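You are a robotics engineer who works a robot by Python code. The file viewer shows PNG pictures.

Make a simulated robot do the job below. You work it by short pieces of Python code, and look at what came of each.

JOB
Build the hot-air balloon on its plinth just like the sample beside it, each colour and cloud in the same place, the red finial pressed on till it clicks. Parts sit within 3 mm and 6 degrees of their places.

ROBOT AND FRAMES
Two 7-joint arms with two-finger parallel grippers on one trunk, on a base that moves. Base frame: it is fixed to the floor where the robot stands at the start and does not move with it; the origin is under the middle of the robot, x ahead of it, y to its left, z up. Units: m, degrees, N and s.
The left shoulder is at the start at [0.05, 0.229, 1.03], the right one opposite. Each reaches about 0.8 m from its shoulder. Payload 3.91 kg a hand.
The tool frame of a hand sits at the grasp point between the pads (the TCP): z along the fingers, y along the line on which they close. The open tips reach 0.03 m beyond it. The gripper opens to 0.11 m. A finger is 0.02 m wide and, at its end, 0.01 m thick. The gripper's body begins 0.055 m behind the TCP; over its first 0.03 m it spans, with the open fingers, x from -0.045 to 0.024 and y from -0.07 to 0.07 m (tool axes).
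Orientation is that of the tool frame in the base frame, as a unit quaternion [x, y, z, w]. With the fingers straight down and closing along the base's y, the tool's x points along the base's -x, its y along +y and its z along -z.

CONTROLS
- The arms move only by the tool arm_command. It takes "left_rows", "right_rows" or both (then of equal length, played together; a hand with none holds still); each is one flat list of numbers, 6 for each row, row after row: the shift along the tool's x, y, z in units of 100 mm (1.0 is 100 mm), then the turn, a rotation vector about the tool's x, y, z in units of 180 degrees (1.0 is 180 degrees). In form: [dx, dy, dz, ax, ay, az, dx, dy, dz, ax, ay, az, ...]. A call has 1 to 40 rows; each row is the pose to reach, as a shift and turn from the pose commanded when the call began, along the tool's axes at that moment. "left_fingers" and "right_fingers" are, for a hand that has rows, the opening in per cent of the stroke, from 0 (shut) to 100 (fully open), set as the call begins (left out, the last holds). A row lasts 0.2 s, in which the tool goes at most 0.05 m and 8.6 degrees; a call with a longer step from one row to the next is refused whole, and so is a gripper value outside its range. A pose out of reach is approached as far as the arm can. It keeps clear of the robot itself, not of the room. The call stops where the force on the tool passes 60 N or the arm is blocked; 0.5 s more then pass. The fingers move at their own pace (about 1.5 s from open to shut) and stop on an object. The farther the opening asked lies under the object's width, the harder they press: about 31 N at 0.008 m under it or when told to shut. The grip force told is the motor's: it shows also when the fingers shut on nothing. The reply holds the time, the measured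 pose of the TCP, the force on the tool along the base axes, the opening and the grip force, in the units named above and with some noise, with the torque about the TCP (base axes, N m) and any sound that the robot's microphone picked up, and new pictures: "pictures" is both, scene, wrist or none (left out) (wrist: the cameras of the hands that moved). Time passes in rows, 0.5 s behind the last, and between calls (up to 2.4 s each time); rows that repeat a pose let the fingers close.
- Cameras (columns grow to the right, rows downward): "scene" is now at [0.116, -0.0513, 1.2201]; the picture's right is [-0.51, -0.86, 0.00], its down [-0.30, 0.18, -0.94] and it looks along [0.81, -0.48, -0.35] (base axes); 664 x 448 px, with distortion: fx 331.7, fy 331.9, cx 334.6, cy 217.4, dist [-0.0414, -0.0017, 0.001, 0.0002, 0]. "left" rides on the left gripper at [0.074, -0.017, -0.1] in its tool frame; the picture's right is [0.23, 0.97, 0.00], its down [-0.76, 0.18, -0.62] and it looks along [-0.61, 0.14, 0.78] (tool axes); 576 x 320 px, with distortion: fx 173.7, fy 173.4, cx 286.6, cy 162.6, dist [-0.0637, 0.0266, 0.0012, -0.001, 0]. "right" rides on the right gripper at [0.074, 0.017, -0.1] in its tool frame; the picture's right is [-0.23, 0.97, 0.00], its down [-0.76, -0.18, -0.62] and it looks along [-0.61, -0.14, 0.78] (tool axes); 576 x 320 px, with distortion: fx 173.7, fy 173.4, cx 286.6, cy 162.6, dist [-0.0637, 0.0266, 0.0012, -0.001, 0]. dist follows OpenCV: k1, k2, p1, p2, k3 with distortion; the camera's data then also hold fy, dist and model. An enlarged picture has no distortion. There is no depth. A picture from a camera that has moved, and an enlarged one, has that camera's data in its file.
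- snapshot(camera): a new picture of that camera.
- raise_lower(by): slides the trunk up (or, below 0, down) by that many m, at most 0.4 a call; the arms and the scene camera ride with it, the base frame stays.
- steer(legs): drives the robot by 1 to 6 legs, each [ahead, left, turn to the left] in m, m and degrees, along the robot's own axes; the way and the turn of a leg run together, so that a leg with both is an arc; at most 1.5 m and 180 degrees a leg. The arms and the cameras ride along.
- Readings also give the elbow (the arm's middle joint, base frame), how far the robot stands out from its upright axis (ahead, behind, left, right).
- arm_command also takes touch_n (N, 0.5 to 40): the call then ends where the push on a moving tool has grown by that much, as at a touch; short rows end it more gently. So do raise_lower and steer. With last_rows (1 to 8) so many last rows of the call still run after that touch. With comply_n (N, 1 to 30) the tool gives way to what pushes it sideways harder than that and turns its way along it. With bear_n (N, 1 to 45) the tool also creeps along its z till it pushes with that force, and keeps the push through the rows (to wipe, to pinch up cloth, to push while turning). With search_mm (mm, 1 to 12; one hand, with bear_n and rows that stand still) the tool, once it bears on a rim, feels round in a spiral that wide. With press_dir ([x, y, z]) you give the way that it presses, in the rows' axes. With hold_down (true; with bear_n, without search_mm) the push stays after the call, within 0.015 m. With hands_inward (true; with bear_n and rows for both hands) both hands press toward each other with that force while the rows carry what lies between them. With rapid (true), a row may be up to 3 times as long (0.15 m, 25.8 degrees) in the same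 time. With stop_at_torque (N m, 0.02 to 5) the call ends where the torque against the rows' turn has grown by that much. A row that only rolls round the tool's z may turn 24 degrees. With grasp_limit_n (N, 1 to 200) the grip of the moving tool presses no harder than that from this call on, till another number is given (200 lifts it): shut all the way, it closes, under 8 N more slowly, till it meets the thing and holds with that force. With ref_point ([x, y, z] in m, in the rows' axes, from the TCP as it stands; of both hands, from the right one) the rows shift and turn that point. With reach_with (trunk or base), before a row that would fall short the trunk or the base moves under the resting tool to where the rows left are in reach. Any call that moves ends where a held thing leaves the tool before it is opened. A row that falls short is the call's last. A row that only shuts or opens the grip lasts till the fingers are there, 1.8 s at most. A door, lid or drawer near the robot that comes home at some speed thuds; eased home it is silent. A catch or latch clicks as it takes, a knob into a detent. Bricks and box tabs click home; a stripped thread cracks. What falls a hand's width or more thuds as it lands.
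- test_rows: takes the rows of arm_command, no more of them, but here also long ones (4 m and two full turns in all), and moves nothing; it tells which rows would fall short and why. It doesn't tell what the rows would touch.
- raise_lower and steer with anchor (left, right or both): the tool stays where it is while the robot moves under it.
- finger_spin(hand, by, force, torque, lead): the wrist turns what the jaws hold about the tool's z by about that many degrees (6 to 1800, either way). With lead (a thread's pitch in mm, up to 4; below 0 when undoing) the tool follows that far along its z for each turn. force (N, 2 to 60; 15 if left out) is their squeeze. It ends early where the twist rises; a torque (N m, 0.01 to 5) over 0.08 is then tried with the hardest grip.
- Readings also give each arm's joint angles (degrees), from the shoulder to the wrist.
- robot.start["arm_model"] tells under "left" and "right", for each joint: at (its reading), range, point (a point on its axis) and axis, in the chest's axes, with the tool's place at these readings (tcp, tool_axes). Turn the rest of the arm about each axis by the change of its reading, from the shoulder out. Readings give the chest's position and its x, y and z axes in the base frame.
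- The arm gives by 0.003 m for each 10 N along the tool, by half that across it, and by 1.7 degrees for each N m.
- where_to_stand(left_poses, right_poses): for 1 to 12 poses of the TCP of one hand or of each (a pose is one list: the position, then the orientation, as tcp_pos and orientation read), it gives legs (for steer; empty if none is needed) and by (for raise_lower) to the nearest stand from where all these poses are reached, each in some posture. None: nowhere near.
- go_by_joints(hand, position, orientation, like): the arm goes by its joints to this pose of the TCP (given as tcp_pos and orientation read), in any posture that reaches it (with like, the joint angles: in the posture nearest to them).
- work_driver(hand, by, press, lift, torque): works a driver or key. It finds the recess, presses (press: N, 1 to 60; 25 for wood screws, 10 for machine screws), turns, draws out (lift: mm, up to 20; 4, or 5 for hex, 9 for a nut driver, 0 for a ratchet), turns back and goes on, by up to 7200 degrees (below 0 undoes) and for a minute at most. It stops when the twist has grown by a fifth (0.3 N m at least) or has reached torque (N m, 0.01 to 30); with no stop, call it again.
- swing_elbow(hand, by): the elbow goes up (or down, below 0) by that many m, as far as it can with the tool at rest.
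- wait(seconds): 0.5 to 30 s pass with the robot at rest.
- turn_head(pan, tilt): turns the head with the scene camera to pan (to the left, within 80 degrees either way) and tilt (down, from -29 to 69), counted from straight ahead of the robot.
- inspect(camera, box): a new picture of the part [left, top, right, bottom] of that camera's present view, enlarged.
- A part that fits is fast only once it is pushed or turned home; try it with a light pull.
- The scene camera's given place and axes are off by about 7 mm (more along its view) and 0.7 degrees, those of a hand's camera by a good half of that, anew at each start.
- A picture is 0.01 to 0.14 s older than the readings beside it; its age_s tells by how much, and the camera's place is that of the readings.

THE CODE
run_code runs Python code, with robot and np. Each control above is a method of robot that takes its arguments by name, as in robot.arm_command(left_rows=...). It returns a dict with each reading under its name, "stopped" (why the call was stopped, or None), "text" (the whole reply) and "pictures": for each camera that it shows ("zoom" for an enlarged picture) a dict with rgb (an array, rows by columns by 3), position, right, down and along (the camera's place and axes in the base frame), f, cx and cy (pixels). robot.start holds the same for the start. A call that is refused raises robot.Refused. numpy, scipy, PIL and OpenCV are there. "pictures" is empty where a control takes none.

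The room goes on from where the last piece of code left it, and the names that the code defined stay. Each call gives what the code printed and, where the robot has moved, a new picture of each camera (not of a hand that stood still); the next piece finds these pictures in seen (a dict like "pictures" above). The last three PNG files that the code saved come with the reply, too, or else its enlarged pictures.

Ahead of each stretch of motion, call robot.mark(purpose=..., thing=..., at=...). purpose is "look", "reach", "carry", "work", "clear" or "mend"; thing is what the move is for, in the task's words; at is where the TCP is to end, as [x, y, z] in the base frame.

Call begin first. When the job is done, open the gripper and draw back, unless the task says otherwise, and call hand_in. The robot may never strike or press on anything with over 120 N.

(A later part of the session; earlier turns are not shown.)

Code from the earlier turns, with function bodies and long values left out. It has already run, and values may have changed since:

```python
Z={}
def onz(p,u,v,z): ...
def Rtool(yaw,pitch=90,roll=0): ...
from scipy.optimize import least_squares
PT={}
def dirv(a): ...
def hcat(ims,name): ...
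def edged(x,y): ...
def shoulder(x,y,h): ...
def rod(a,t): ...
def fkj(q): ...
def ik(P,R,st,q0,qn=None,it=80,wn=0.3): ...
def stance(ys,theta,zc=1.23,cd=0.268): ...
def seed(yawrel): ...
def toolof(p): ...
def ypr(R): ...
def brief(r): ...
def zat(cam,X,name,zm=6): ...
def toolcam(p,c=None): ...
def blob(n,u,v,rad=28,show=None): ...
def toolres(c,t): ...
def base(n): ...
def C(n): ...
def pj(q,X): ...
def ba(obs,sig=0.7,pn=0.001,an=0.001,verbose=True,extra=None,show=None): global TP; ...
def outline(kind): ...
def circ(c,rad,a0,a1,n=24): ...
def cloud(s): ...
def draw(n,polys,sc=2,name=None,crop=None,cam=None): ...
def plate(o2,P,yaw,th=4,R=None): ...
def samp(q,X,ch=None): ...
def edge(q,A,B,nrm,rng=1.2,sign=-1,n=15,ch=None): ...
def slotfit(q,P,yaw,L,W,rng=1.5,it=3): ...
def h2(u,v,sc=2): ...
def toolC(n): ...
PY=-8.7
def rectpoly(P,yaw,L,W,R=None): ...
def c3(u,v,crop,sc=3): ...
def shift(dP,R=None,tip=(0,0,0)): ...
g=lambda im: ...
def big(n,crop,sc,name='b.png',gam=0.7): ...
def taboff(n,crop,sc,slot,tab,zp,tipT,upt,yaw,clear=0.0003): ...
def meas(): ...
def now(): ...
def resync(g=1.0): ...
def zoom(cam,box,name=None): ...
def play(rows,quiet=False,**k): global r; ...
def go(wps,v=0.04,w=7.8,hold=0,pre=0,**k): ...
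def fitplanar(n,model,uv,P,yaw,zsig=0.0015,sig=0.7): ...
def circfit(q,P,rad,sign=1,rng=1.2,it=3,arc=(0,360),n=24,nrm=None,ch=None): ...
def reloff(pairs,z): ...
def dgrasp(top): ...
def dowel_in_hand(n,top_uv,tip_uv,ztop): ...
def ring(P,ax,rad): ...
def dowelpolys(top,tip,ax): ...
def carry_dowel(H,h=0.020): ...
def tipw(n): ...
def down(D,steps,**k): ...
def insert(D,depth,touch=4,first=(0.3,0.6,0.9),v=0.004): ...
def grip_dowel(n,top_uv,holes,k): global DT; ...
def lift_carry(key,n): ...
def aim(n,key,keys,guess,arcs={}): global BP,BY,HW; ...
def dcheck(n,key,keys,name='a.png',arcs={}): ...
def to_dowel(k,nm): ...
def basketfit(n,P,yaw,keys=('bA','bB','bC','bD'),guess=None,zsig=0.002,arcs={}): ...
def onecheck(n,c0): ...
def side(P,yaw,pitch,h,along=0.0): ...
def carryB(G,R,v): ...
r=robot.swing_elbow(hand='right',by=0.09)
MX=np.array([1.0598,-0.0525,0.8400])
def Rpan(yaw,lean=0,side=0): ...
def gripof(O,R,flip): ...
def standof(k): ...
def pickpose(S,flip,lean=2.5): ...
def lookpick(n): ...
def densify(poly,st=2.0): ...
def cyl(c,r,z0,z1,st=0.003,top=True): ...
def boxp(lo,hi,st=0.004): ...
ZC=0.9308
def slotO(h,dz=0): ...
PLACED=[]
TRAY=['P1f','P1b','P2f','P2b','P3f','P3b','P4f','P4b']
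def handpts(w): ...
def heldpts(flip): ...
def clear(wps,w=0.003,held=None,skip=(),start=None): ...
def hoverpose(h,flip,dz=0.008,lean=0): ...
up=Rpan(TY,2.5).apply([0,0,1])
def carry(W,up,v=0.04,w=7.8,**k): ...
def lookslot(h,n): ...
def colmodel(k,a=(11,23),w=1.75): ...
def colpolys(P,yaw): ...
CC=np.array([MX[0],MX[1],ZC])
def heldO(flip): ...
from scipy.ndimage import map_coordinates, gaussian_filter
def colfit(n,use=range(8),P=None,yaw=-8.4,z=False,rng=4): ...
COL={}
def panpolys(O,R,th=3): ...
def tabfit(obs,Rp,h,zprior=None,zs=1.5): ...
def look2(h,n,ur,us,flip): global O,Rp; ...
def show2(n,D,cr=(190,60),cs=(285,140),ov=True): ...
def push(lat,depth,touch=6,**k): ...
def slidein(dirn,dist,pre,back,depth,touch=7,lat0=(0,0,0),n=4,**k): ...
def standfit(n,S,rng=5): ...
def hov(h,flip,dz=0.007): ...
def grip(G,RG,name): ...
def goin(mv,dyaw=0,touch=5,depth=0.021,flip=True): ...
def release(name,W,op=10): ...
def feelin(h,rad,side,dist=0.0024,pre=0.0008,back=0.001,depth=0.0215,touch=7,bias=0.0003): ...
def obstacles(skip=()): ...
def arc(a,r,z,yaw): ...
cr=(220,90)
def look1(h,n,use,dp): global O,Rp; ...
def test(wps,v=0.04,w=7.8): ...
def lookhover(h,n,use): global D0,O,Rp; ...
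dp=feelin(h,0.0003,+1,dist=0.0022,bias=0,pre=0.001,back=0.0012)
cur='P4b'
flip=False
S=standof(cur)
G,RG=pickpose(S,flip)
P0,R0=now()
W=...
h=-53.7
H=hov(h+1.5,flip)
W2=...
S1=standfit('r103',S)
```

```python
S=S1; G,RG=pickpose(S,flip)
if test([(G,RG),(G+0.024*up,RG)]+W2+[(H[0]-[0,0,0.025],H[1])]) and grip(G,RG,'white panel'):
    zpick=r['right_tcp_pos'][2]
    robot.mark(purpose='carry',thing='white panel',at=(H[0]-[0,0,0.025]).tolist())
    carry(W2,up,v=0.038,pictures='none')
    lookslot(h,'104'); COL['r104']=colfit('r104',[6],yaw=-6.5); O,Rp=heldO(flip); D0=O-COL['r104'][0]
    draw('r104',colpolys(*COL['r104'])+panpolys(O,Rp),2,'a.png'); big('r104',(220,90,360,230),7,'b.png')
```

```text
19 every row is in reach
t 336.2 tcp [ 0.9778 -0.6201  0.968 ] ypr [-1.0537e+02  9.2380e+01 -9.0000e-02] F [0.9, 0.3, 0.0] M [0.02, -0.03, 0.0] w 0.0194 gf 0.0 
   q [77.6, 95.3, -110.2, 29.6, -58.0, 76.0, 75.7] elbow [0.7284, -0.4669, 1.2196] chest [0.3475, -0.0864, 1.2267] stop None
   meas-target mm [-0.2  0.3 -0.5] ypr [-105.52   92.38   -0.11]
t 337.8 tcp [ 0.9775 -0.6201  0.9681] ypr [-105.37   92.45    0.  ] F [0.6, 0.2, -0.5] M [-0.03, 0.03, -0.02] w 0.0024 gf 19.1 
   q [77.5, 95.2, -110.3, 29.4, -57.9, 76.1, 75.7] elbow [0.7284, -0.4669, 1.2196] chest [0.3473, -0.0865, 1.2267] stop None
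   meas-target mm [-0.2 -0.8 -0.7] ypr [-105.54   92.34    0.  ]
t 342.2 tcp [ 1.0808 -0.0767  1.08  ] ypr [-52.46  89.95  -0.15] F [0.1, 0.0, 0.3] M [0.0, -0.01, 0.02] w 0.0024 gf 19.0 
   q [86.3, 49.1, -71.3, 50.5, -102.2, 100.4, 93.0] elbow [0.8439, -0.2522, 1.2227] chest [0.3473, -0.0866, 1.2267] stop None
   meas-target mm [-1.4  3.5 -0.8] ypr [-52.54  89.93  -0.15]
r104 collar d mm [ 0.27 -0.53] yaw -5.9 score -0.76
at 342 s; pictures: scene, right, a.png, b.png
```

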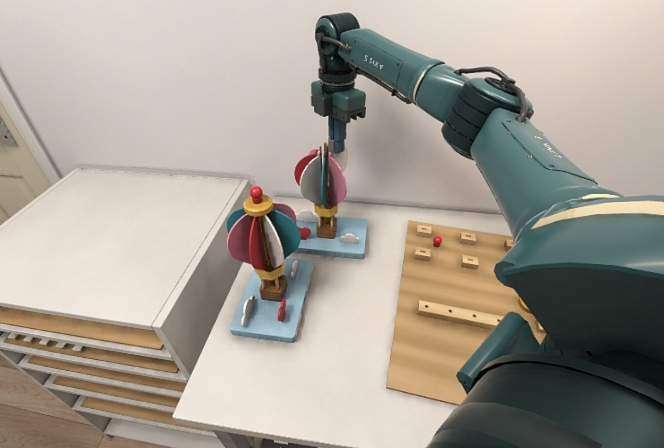

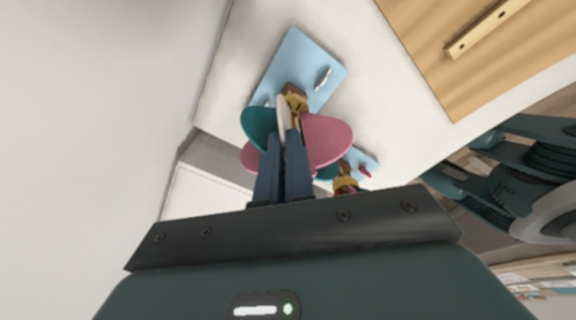

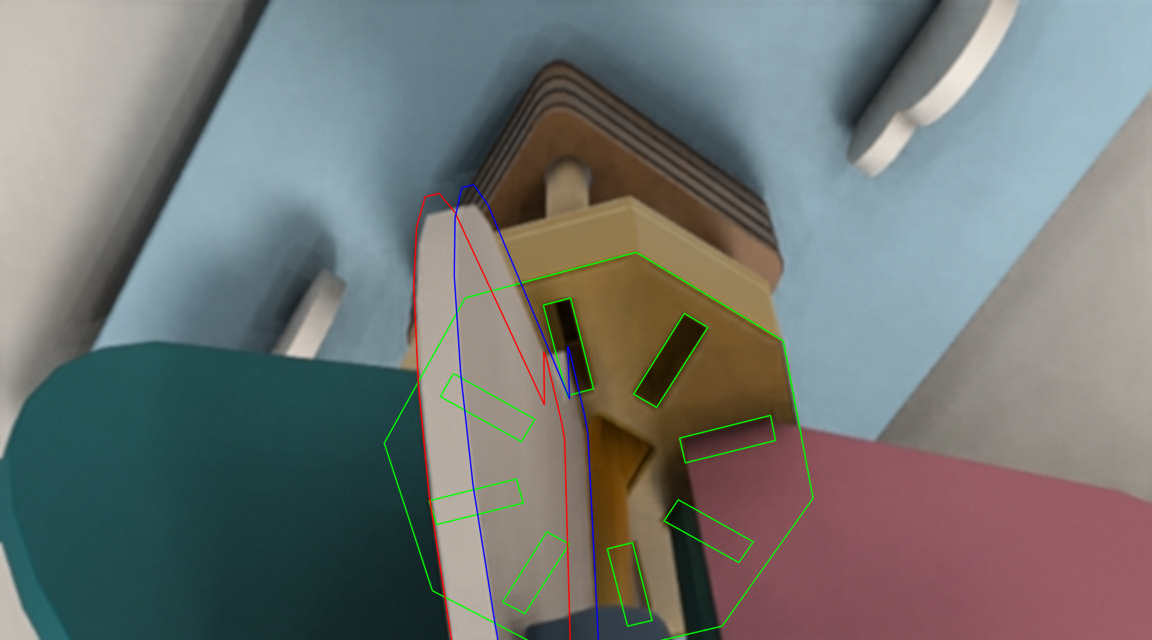

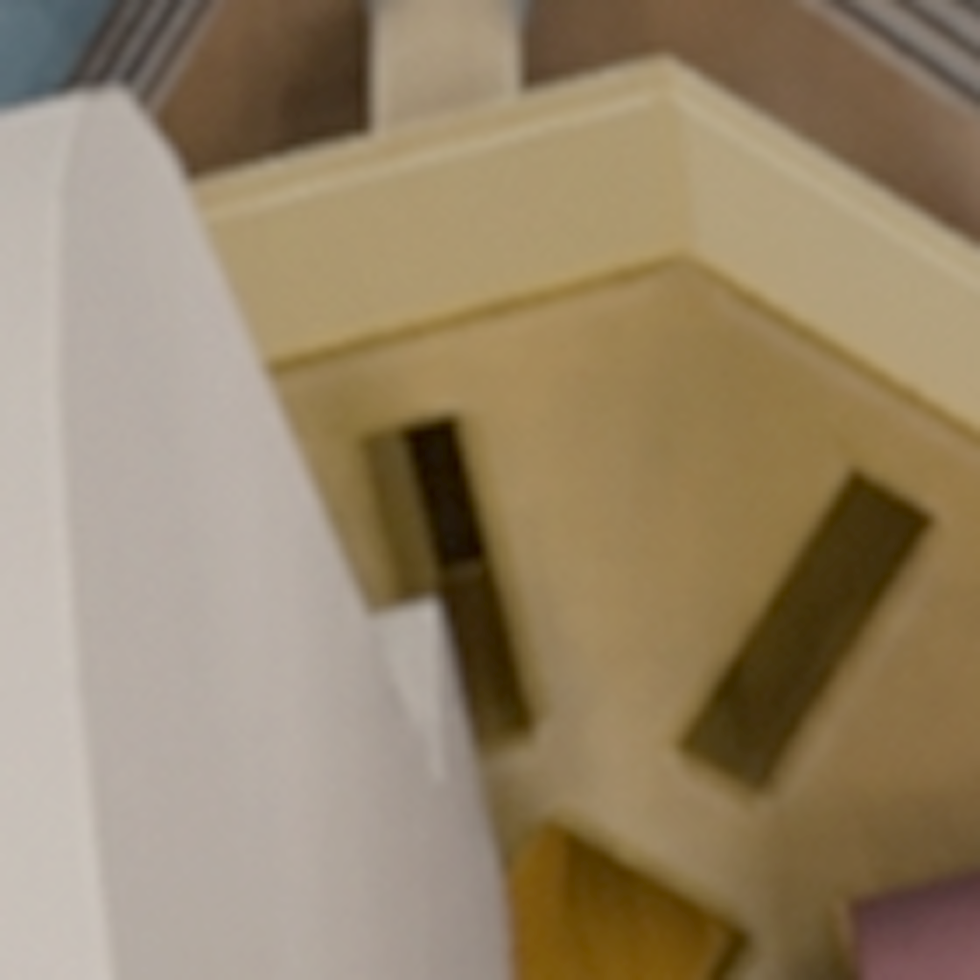

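```python
COL['r104']=colfit('r104',[6,7],yaw=-6.)
obs=[('r104',(11.4,-1.5,1.5),c3(439,594,cr,7)),('r104',(11.4,-1.5,18),c3(441,782,cr,7))]
D,mv=tabfit(obs,Rp,h,zprior=5.6,zs=0.7); print(Rp.inv().apply(D-D0)*1000)
assert np.linalg.norm(mv[:2])<0.0055
mv=mv+0.0002*dirv(h+90)
dp=goin(mv,0.8,flip=False)
def look1(h,n,use,dp,yaw=-7):
    global O,Rp
    lookslot(h,n); COL['r'+n]=colfit('r'+n,use,yaw=yaw); O,Rp=heldO(flip)
    Dz=np.r_[(0.0113*dirv(h+COL['r'+n][1]-PY))[:2],-min(dp,18)*1e-3]
    draw('r'+n,colpolys(*COL['r'+n])+panpolys(COL['r'+n][0]+Dz,Rp),7,'a.png',crop=(220,90,360,230))
look1(h,'105',[6],dp)
```

```text
r104 collar d mm [ 0.09 -0.59] yaw -5.36 score -0.68
tab centre off: radial -3.24 left 1.66 height 5.62 res [-0.3  0.4  0.3 -0.4  0. ]
[-0.71565692  0.68800015 -0.95466983]
t 344.3 tcp [ 1.0833 -0.0822  1.0746] ypr [-5.17e+01  8.99e+01 -5.00e-02] F [0.9, 0.4, 0.6] M [0.01, 0.02, 0.02] w 0.0024 gf 18.9 
   q [85.5, 49.9, -71.2, 50.6, -102.1, 99.8, 91.6] elbow [0.8419, -0.2592, 1.2146] chest [0.3472, -0.0865, 1.2266] stop stopped in row 8 (right hand): the force on the tool changed by as much as was asked; the commanded pose now lies on the row's line, as far along as the tool got
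   > stopped in row 8 (right hand): the force on the tool changed by as much as was asked; the commanded pose now lies on the row's line, as far along as the tool got
   meas-target mm [ 0.5 -1.6 21.5] ypr [-5.180e+01  8.996e+01 -6.000e-02]
   went [ 2.4 -6.6 -4.7] past the mouth -0.9
r105 collar d mm [-0.2   1.25] yaw -6.43 score -0.75
at 344 s; pictures: scene, right, a.png
```

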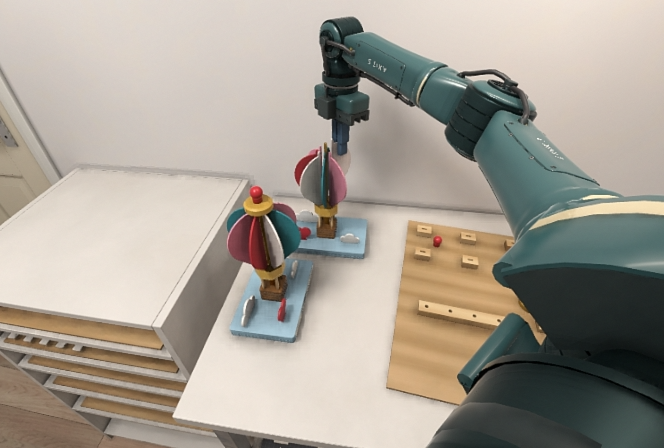

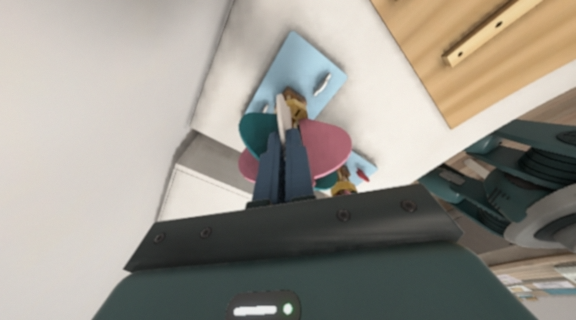

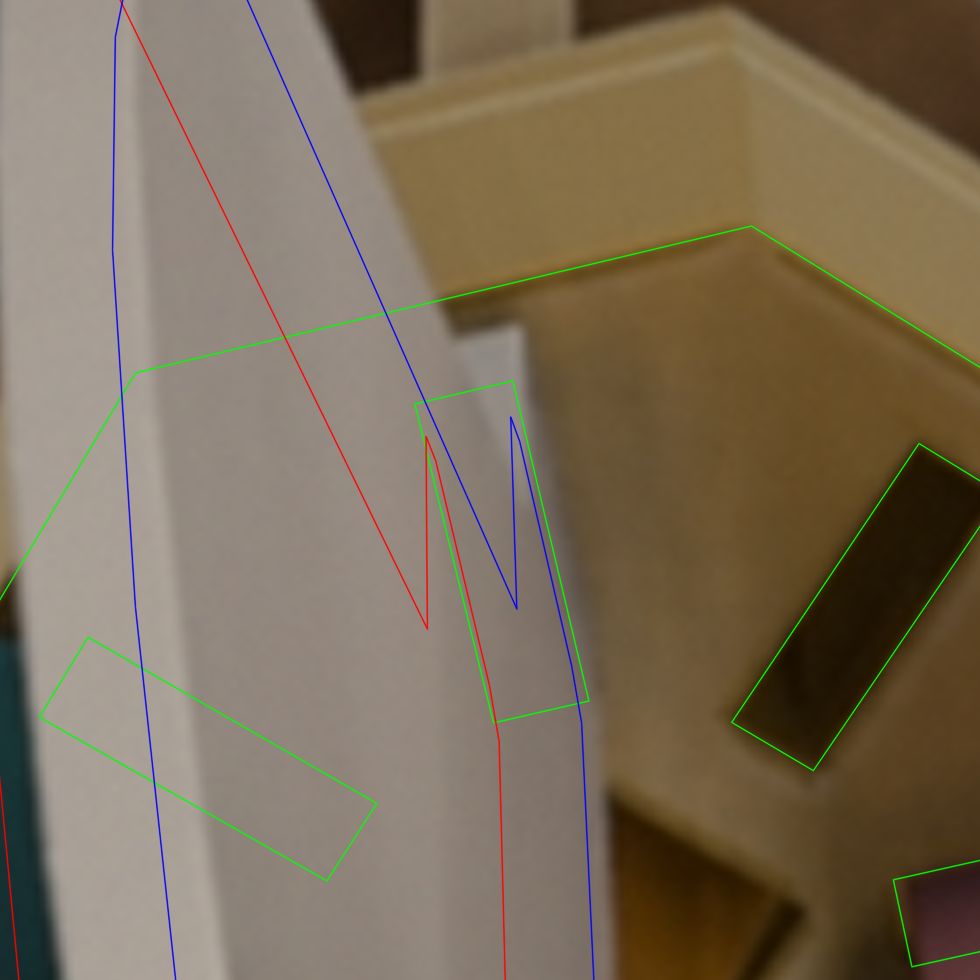

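```python
D,mv=tabfit([('r105',(11.4,-1.5,1.5),c3(521,324,cr,7))],Rp,h,zprior=0,zs=0.2)
rad=mv@dirv(h+2.3); sd=mv@dirv(h+92.3); print(rad,sd)
dp=feelin(h+2.3,rad,+1,dist=sd+0.0016,bias=0,pre=0.001,back=0.0018)
look1(h,'106',[6],dp)
```

```text
tab centre off: radial 2.73 left -1.06 height 0.0 res [0. 0. 0.]
-0.0027297893680970765 0.0010615319595499103
t 346.6 tcp [ 1.0829 -0.0794  1.0737] ypr [-51.54  90.     0.  ] F [-0.5, -0.2, 2.5] M [-0.04, 0.1, 0.0] w 0.0024 gf 19.0 
   q [85.6, 49.2, -71.3, 49.9, -102.2, 99.8, 91.4] elbow [0.843, -0.2533, 1.2164] chest [0.3457, -0.0856, 1.2273] stop stopped in row 9 (right hand): the force on the tool changed by as much as was asked; the commanded pose now lies on the row's line, as far along as the tool got
   > stopped in row 9 (right hand): the force on the tool changed by as much as was asked; the commanded pose now lies on the row's line, as far along as the tool got
   meas-target mm [ 1.   1.1 20.1] ypr [-51.67  89.97   0.  ]
   went [-0.   3.8 -1.4]
r106 collar d mm [0.42 1.25] yaw -6.11 score -0.76
at 347 s; pictures: scene, right, a.png
```

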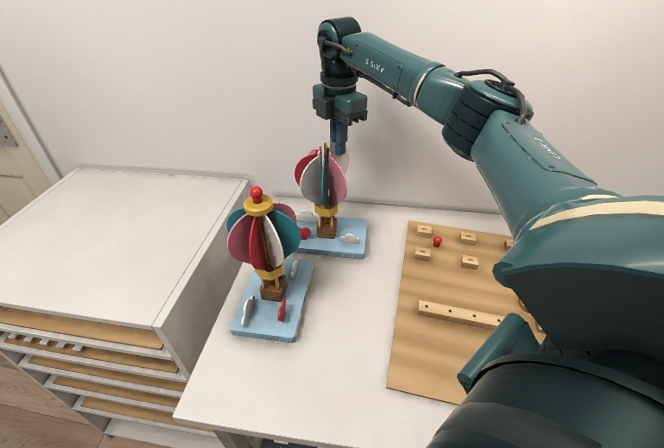

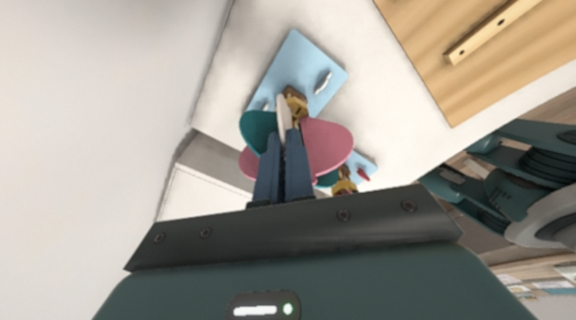

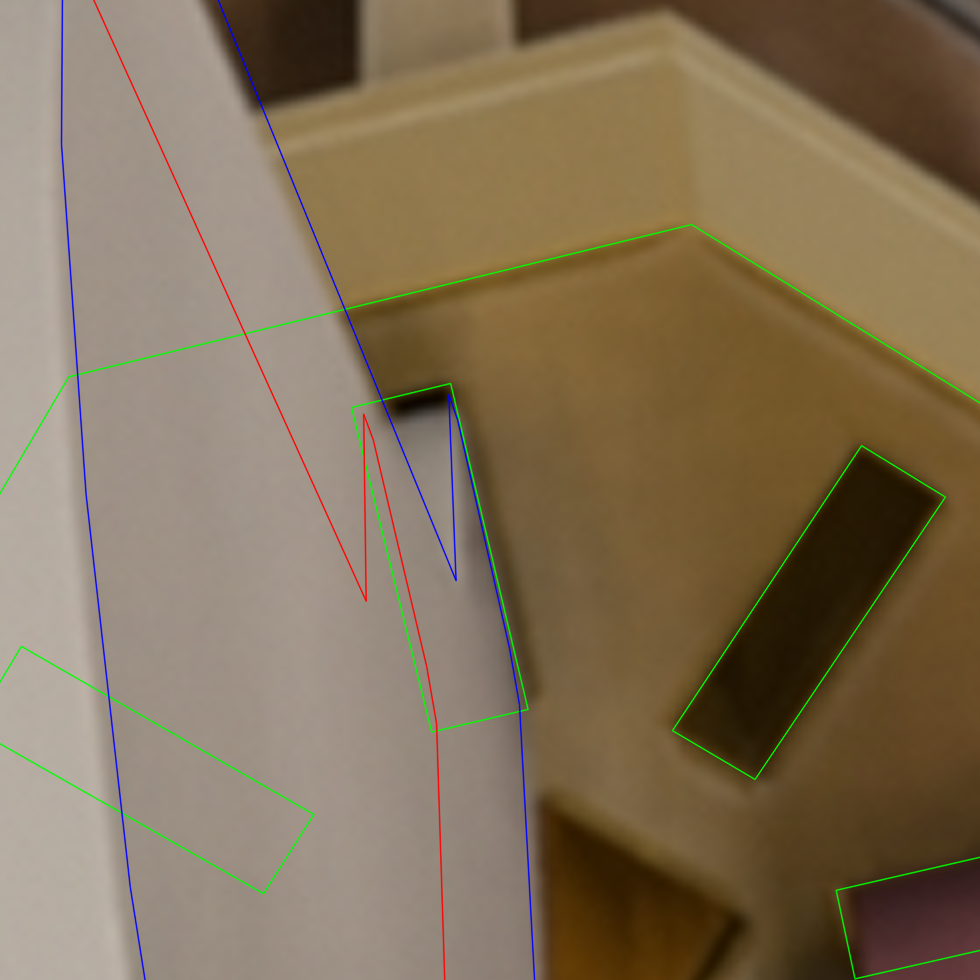

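```python
def feelin(h,rad,side,dist=0.0024,pre=0.0008,back=0.001,depth=0.0215,touch=7,bias=0.0,n=4):
    P0,R0=now(); er=dirv(h); el=dirv(h+90)*side; rows=[]; A=P0+rad*er-bias*el
    if abs(rad)>0.0008: rows+=[(P0+0.6*(A-P0),R0),(A,R0)]
    for i in range(1,n+1): rows.append((A+el*(dist+bias)*i/n-[0,0,pre*min(1,0.5+0.5*i/n)],R0))
    z=pre; i=0
    while z<depth:
        i+=1; z=min(depth,z+(0.0005 if i==1 else 0.0015 if i==2 else 0.003 if i==3 else 0.004)); rows.append((A+el*(dist+bias-back*min(1,max(0,i-3)/2))-[0,0,z],R0))
    z0=meas()[0]; play(rows,touch_n=touch,pictures='none'); w=(meas()[0]-z0)*1000; print('   went',w.round(1)); return -w[2]
dp=feelin(h+2.3,0,+1,dist=0.002,pre=0.0003,back=0.002,depth=0.0205)
look1(h,'107',[6],dp)
```

```text
t 349.1 tcp [ 1.0829 -0.0788  1.0572] ypr [-51.69  89.84  -0.2 ] F [0.3, -0.9, 4.1] M [-0.08, 0.0, -0.01] w 0.0024 gf 18.8 
   q [83.5, 49.5, -71.4, 50.5, -102.1, 97.6, 91.8] elbow [0.8433, -0.2554, 1.2104] chest [0.3455, -0.0857, 1.2275] stop None
   meas-target mm [-0.6  0.8  3.8] ypr [-51.8   89.82  -0.17]
   went [ -0.6   0.8 -16.7]
r107 collar d mm [ 0.97 -0.21] yaw -5.03 score -0.75
at 349 s; pictures: scene, right, a.png
```

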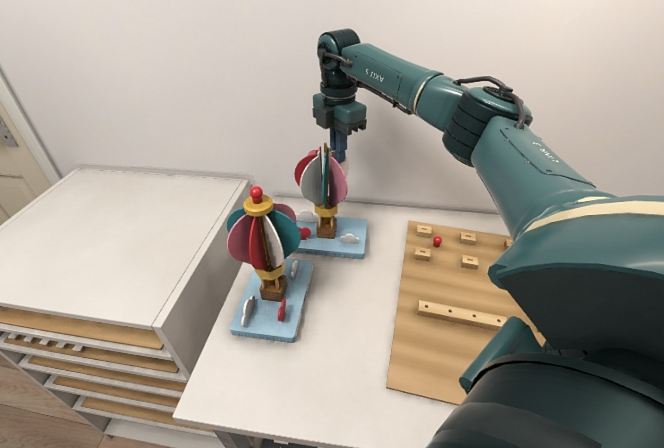

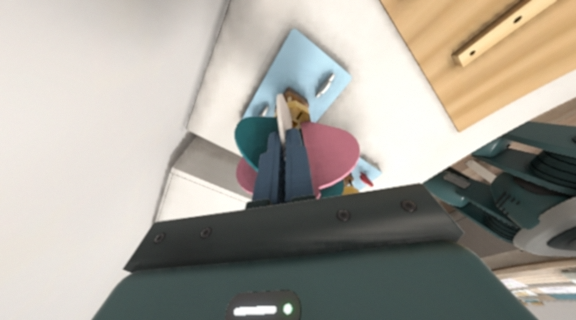

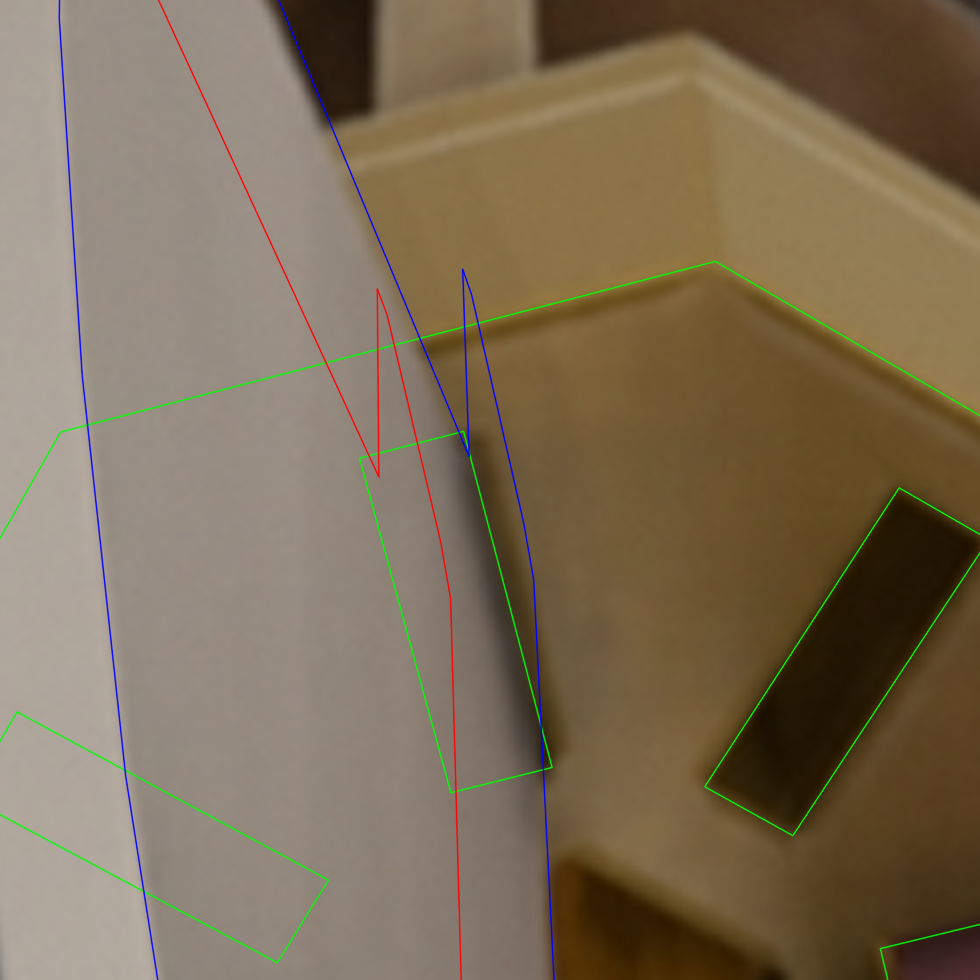

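```python
TRAY.remove('P4b'); PLACED[:]=[a+2.8 for a in PLACED+[-53.7]]
cur='P3f'; flip=False; S=standof(cur); G,RG=pickpose(S,flip); print(G,ypr(RG))
P0,R0=now()
W=[(P0+[0,0,0.046],R0),(P0+[-0.002,-0.03,0.052],Rtool(-56,90)),(np.array([1.01,-0.27,1.085]),Rtool(-78,90)),(np.array([0.94,-0.46,1.048]),Rtool(-100,91.5)),(G+0.058*up+[0,0.003,0],Rtool(-104,92.5)),(G+0.04*up,RG)]
clear(W[:1],w=0.011); clear(W[1:],w=0.02,start=W[0])
h=-98.7; H=hov(h+2.8,flip); H=(H[0]+0.001*dirv(h),H[1])
W2=[(np.array([0.945,-0.46,1.035]),Rtool(-103,91.5)),(np.array([1.0,-0.30,1.075]),Rtool(-100,90.5)),arc(-96.5,0.115,1.093,-96.5),arc(-96,0.06,1.091,-96),H]
clear([(G+0.024*up,RG)]+W2,held=heldpts(flip),skip=[cur],start=(G,RG)); test(W+[(G,RG),(G+0.024*up,RG)]+W2+[(H[0]-[0,0,0.025],H[1])])
```

```text
[ 0.92740477 -0.49687605  0.96877994] [-105.3   92.5    0. ]
clear mm: {'hand-mast': (np.float64(21.6), 0.0), 'hand-slot129': (np.float64(38.2), 0.0), 'hand-slot174': (np.float64(33.8), 0.0), 'hand-slot-140': (np.float64(23.9), 0.0), 'hand-slot84': (np.float64(34.1), 0.0), 'hand-slot39': (np.float64(24.3), 0.0), 'hand-slot-5': (np.float64(6.3), 0.33), 'hand-slot-50': (np.float64(4.4), 0.0)}
clear mm: {'hand-mast': (np.float64(28.8), 0.0), 'hand-slot-140': (np.float64(31.0), 0.0), 'hand-slot39': (np.float64(32.0), 0.0), 'hand-slot-5': (np.float64(20.4), 0.0), 'hand-slot-50': (np.float64(16.6), 0.0), 'hand-P3f': (np.float64(14.1), 0.98)}
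clear mm: {'hand-slot-140': (np.float64(9.9), 0.98), 'hand-slot-50': (np.float64(10.5), 0.98), 'hand-mast': (np.float64(22.0), 0.98), 'hand-slot174': (np.float64(26.0), 0.98), 'hand-slot-5': (np.float64(26.1), 0.98), 'hand-slot129': (np.float64(35.6), 0.98), 'hand-slot84': (np.float64(39.7), 0.98), 'hand-slot39': (np.float64(35.6), 0.98), 'held-collar': (np.float64(7.0), 0.98), 'held-slot-140': (np.float64(8.8), 0.98), 'held-slot-50': (np.float64(9.4), 0.98), 'held-mast': (np.float64(9.0), 0.98), 'held-slot174': (np.float64(16.5), 0.98), 'held-slot-5': (np.float64(17.0), 0.98), 'held-slot129': (np.float64(21.7), 0.98), 'held-slot84': (np.float64(23.7), 0.98), 'held-slot39': (np.float64(22.0), 0.98)}
29 every row is in reach
at 349 s; pictures: scene
```

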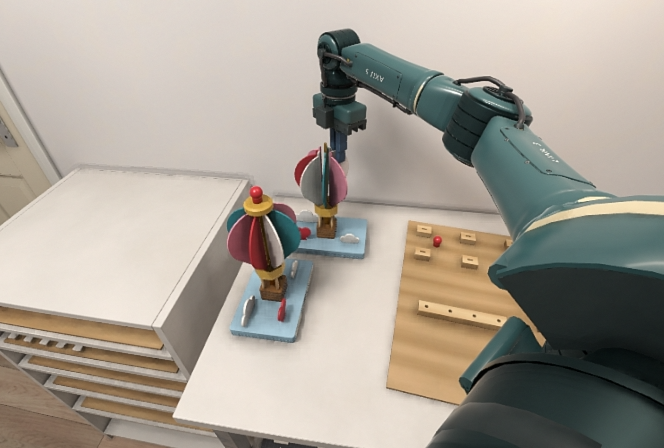

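```python
release('white panel',W)
robot.mark(purpose='reach',thing='red panel',at=G.tolist())
go(W[1:],right_fingers=18,pictures='none')
zat('right',S+[0,0,0.07],'r108',3.5); S1=standfit('r108',S)
p=zat('scene',MX+[0,0,0.16],'s108',3.5); big('s108',(150,0,520,448),2,'b.png')
p=zat('right',PT['cap'],'r109',6); big('r109',(0,0,576,320),2,'c.png')
```

```text
t 351.4 tcp [ 1.0829 -0.0793  1.1004] ypr [-51.7  90.    0. ] F [-0.4, -0.1, -0.8] M [0.02, 0.01, -0.03] w 0.0112 gf 0.1 
   q [88.6, 48.5, -71.1, 48.7, -102.7, 102.7, 90.9] elbow [0.8426, -0.2504, 1.2275] chest [0.3461, -0.0855, 1.2274] stop None
   meas-target mm [-0.1  0.5  1.2] ypr [-5.184e+01  8.996e+01 -5.000e-02]
t 354.7 tcp [ 0.9299 -0.4995  1.0089] ypr [-105.21   92.66   -0.3 ] F [-1.1, 0.7, 0.1] M [0.02, 0.02, 0.02] w 0.0194 gf 0.0 
   q [73.7, 116.5, -88.9, 82.7, -78.6, 76.4, 110.6] elbow [0.6323, -0.5189, 1.2598] chest [0.3465, -0.0855, 1.2248] stop None
   meas-target mm [ 3.1 -1.4 -0.6] ypr [-105.37   92.59   -0.31]
stand d [-1.86  1.42  1.63] -0.36
at 355 s; pictures: scene, right, a.png, b.png, c.png
```

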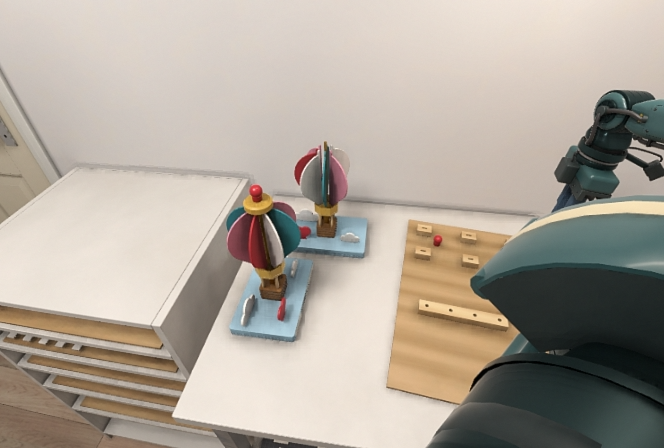

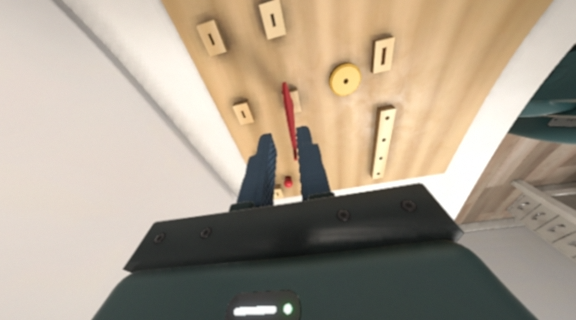

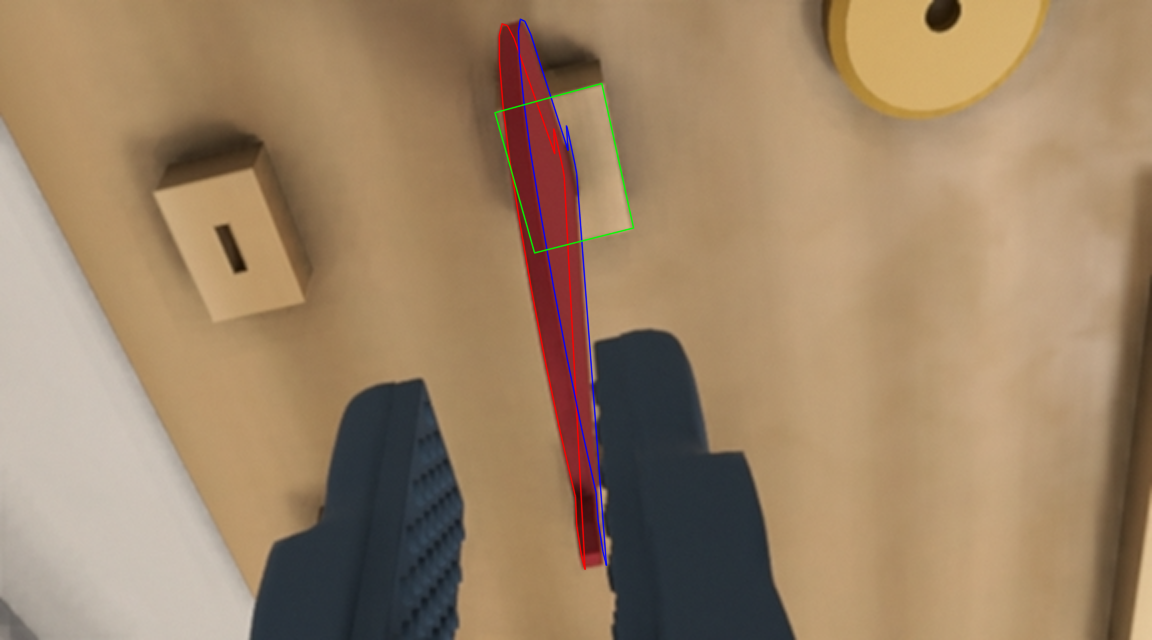

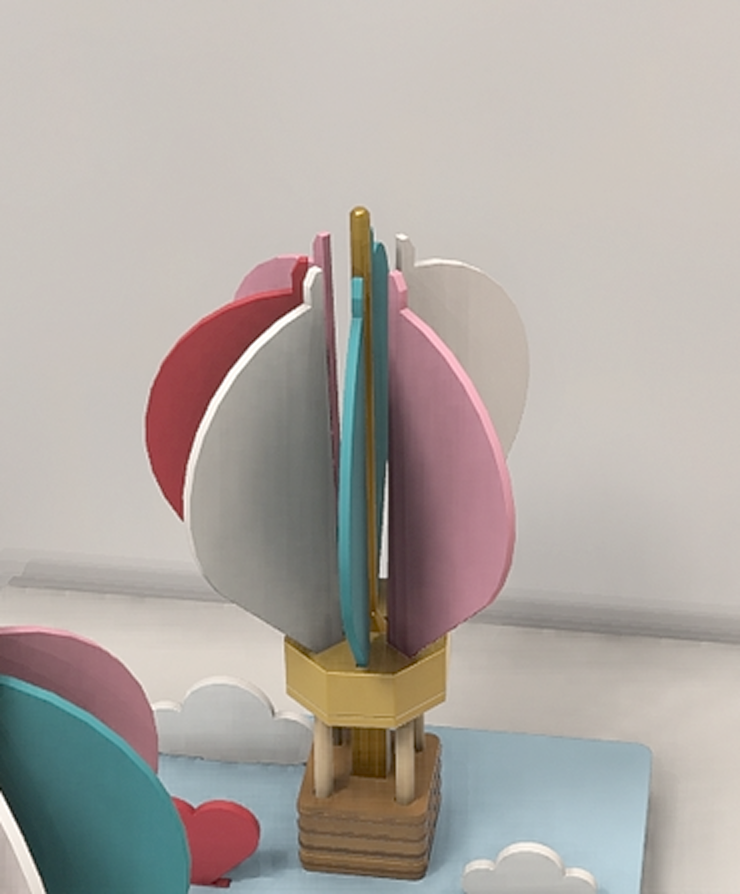

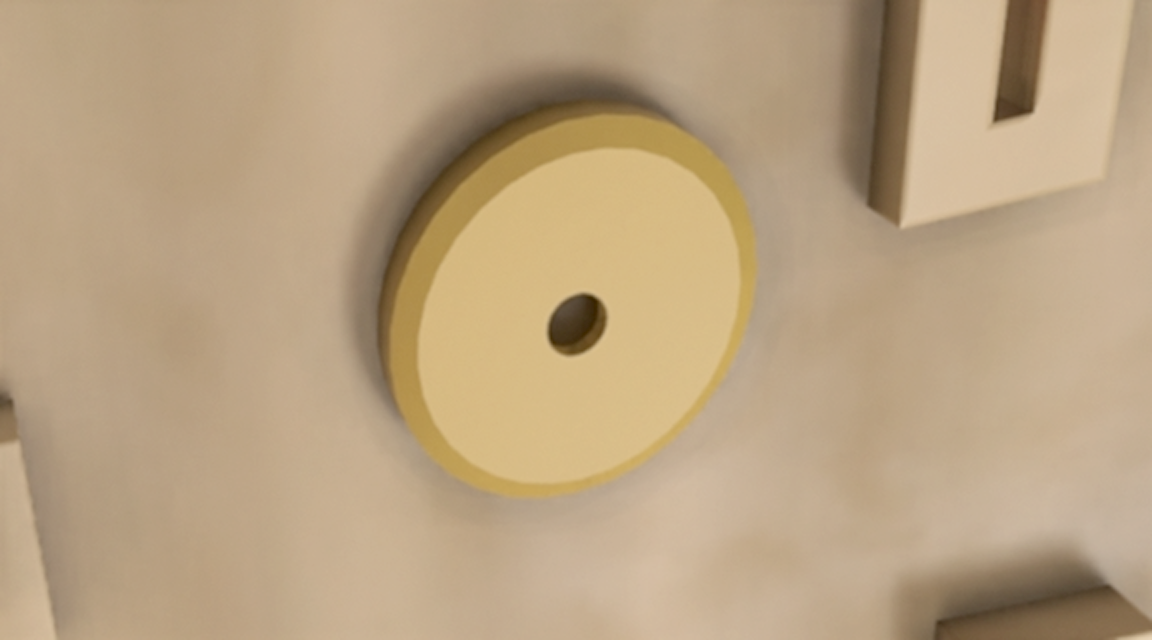

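```python
S=S1+[0.0002,0,0]; G,RG=pickpose(S,flip)
if test([(G,RG),(G+0.024*up,RG)]+W2+[(H[0]-[0,0,0.025],H[1])]) and grip(G,RG,'red panel'):
    zpick=r['right_tcp_pos'][2]
    robot.mark(purpose='carry',thing='red panel',at=(H[0]-[0,0,0.025]).tolist())
    carry(W2,up,v=0.034,pictures='none')
    lookslot(h,'110'); COL['r110']=colfit('r110',[6],yaw=-6); O,Rp=heldO(flip); D0=O-COL['r110'][0]
    draw('r110',colpolys(*COL['r110'])+panpolys(O,Rp),2,'a.png'); big('r110',(220,90,360,230),7,'b.png'); big('s110',(182,112,482,336),3,'c.png')
```

```text
16 every row is in reach
t 356.0 tcp [ 0.9275 -0.4957  0.9687] ypr [-105.2    92.34    0.23] F [0.0, -0.3, -0.4] M [-0.01, 0.03, 0.01] w 0.0194 gf 0.1 
   q [77.0, 114.5, -97.9, 82.4, -79.3, 70.5, 111.3] elbow [0.6395, -0.5185, 1.2536] chest [0.3461, -0.0849, 1.2307] stop None
   meas-target mm [ 1.2  0.2 -0. ] ypr [-105.36   92.38    0.18]
t 357.2 tcp [ 0.9274 -0.4958  0.9688] ypr [-105.36   92.43    0.16] F [0.5, 0.0, 0.1] M [0.0, -0.03, -0.01] w 0.0021 gf 30.1 
   q [76.9, 114.5, -97.9, 82.5, -79.3, 70.5, 111.3] elbow [0.6412, -0.5146, 1.2511] chest [0.346, -0.0848, 1.2307] stop None
   meas-target mm [0.8 0.  0.1] ypr [-105.44   92.4     0.14]
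t 361.2 tcp [ 1.0529 -0.0898  1.0807] ypr [-95.75  90.25  -0.23] F [0.5, -0.3, 0.1] M [-0.01, 0.02, -0.01] w 0.0025 gf 19.7 
   q [83.9, 56.1, -70.3, 63.8, -99.7, 101.3, 142.4] elbow [0.8339, -0.2915, 1.2145] chest [0.3451, -0.085, 1.2274] stop None
   meas-target mm [-1.8 -1.9 -0.2] ypr [-95.85  90.21  -0.18]
r110 collar d mm [-0.35 -8.9 ] yaw 3.47 score -0.25
at 361 s; pictures: scene, right, a.png, b.png, c.png
```

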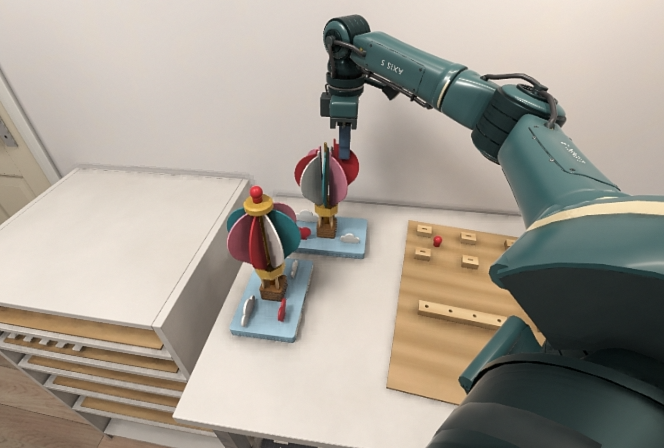

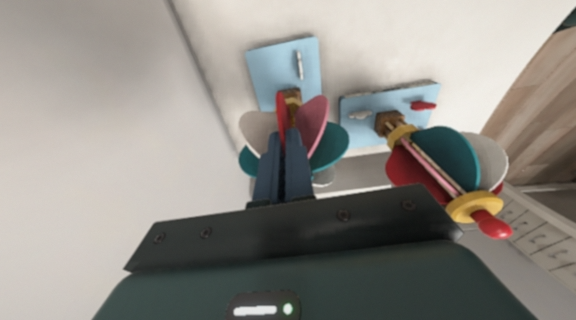

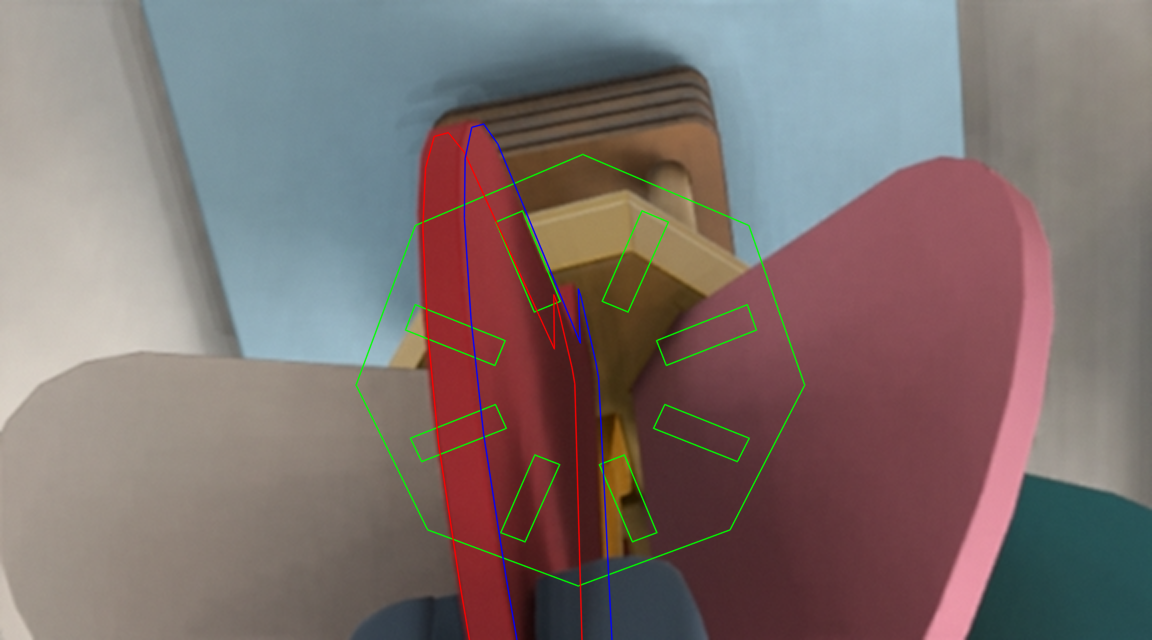

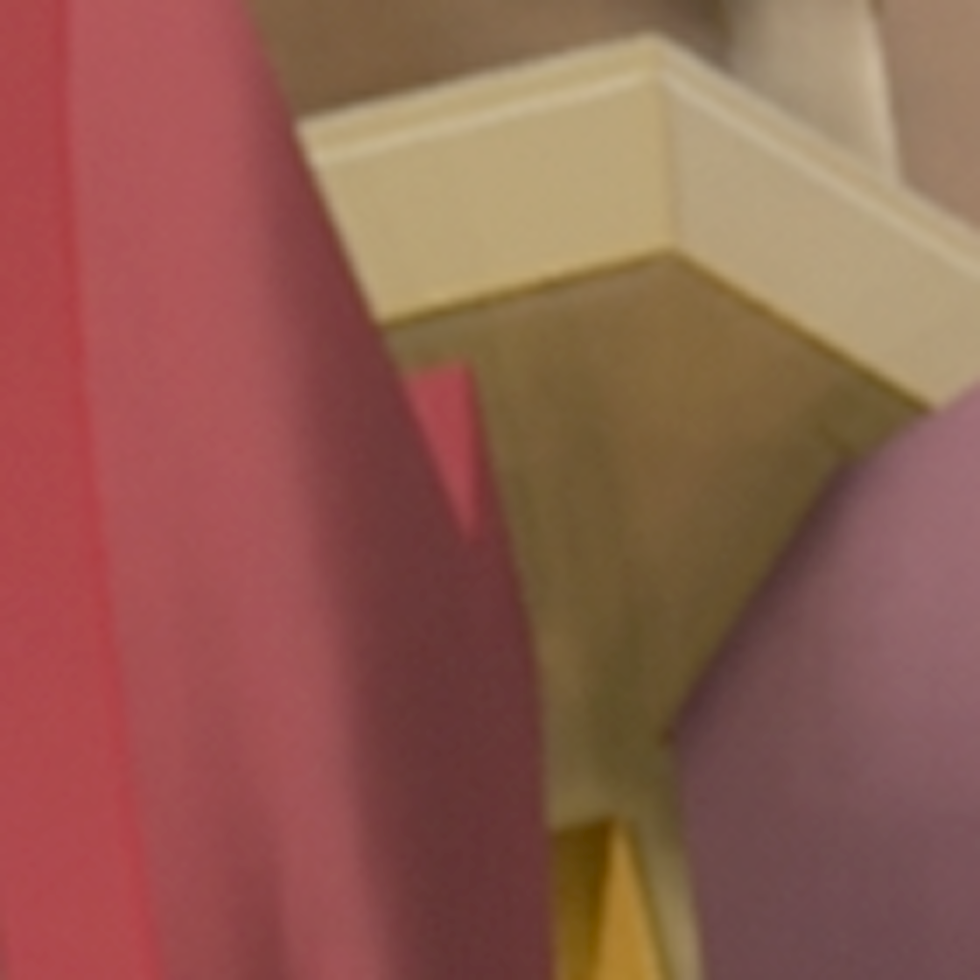

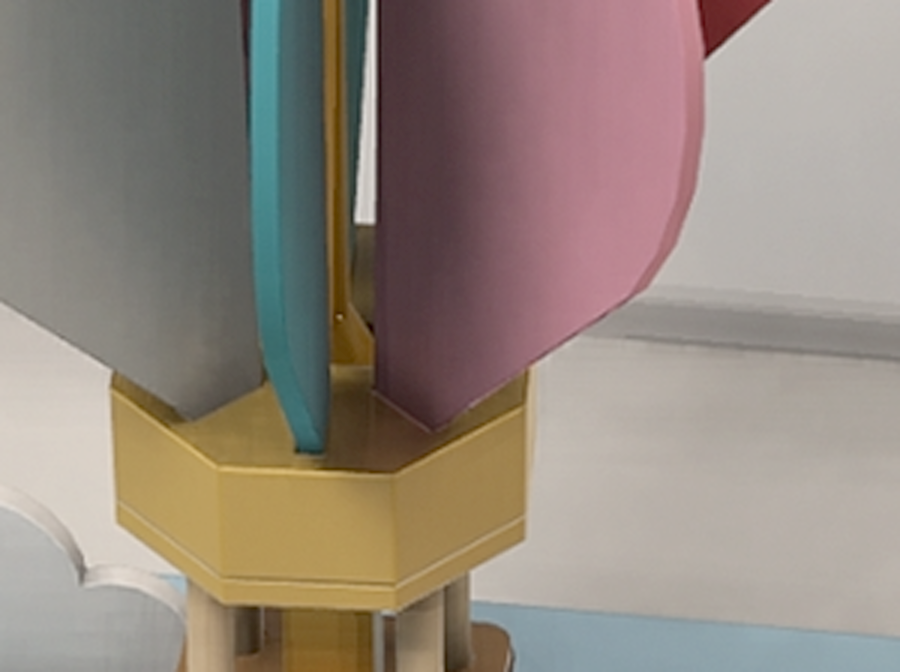

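```python
def rimline(n,a,b,crop=cr,sc=7,N=14,wd=3.5):
    g=Z[n]['rgb'].astype(float).mean(2); a=np.array(c3(*a,crop,sc)); b=np.array(c3(*b,crop,sc)); t=(b-a)/np.linalg.norm(b-a); nn=np.array([-t[1],t[0]]); out=[]
    for f in np.linspace(0.12,0.88,N):
        s=np.arange(-wd,wd,0.1); pts=a+(b-a)*f+s[:,None]*nn; v=map_coordinates(gaussian_filter(g,0.5),pts.T[::-1],order=3); d=np.gradient(v); i=np.argmin(d); out.append(pts[i])
    return np.array(out)
def rimr(n,pts,hd,col):
    X=np.array([onz(C(n),*u,ZC) for u in pts])-col[0]; return (X@dirv(hd+col[1]-PY))*1000, (X@dirv(hd+90+col[1]-PY))*1000
for n,hh,l1,l2 in [('r104',-53.7,((274,368),(686,255)),((686,255),(980,440))),('r100',-8.7,((318,325),(712,232)),((712,232),(980,410))),('r92',81.3,((318,298),(712,200)),((712,200),(980,372)))]:
    for l,hd in ((l1,hh),(l2,hh-45)):
        rr,tt=rimr(n,rimline(n,*l),hd,COL[n]); print(n,hd,rr.mean().round(2),'slope deg',np.degrees(np.polyfit(tt,rr,1)[0]).round(2),rr.std().round(2))
def rimfit(n,hh,l1,l2,R0=26.35):
    p1=rimline(n,*l1); p2=rimline(n,*l2)
    def f(x):
        col=(CC+[x[0]*1e-3,x[1]*1e-3,0],x[2]); return np.r_[rimr(n,p1,hh,col)[0]-R0,rimr(n,p2,hh-45,col)[0]-R0]
    s=least_squares(f,[0,0,-6]); print(n,s.x.round(2),s.fun.std().round(3)); return CC+[s.x[0]*1e-3,s.x[1]*1e-3,0],s.x[2]
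COL['r110']=rimfit('r110',-98.7,((380,322),(672,249)),((672,249),(932,410)))
draw('r110',colpolys(*COL['r110']),7,'a.png',crop=(220,90,360,230))
```

```text
r104 -53.7 26.46 slope deg 0.74 0.05
r104 -98.7 26.31 slope deg 0.81 0.05
r100 -8.7 26.46 slope deg -0.24 0.03
r100 -53.7 26.39 slope deg -0.25 0.02
r92 81.3 26.3 slope deg -0.09 0.03
r92 36.3 26.63 slope deg 0.69 0.04
r110 [ 1.46  2.21 -5.03] 0.013
at 361 s; pictures: a.png
```

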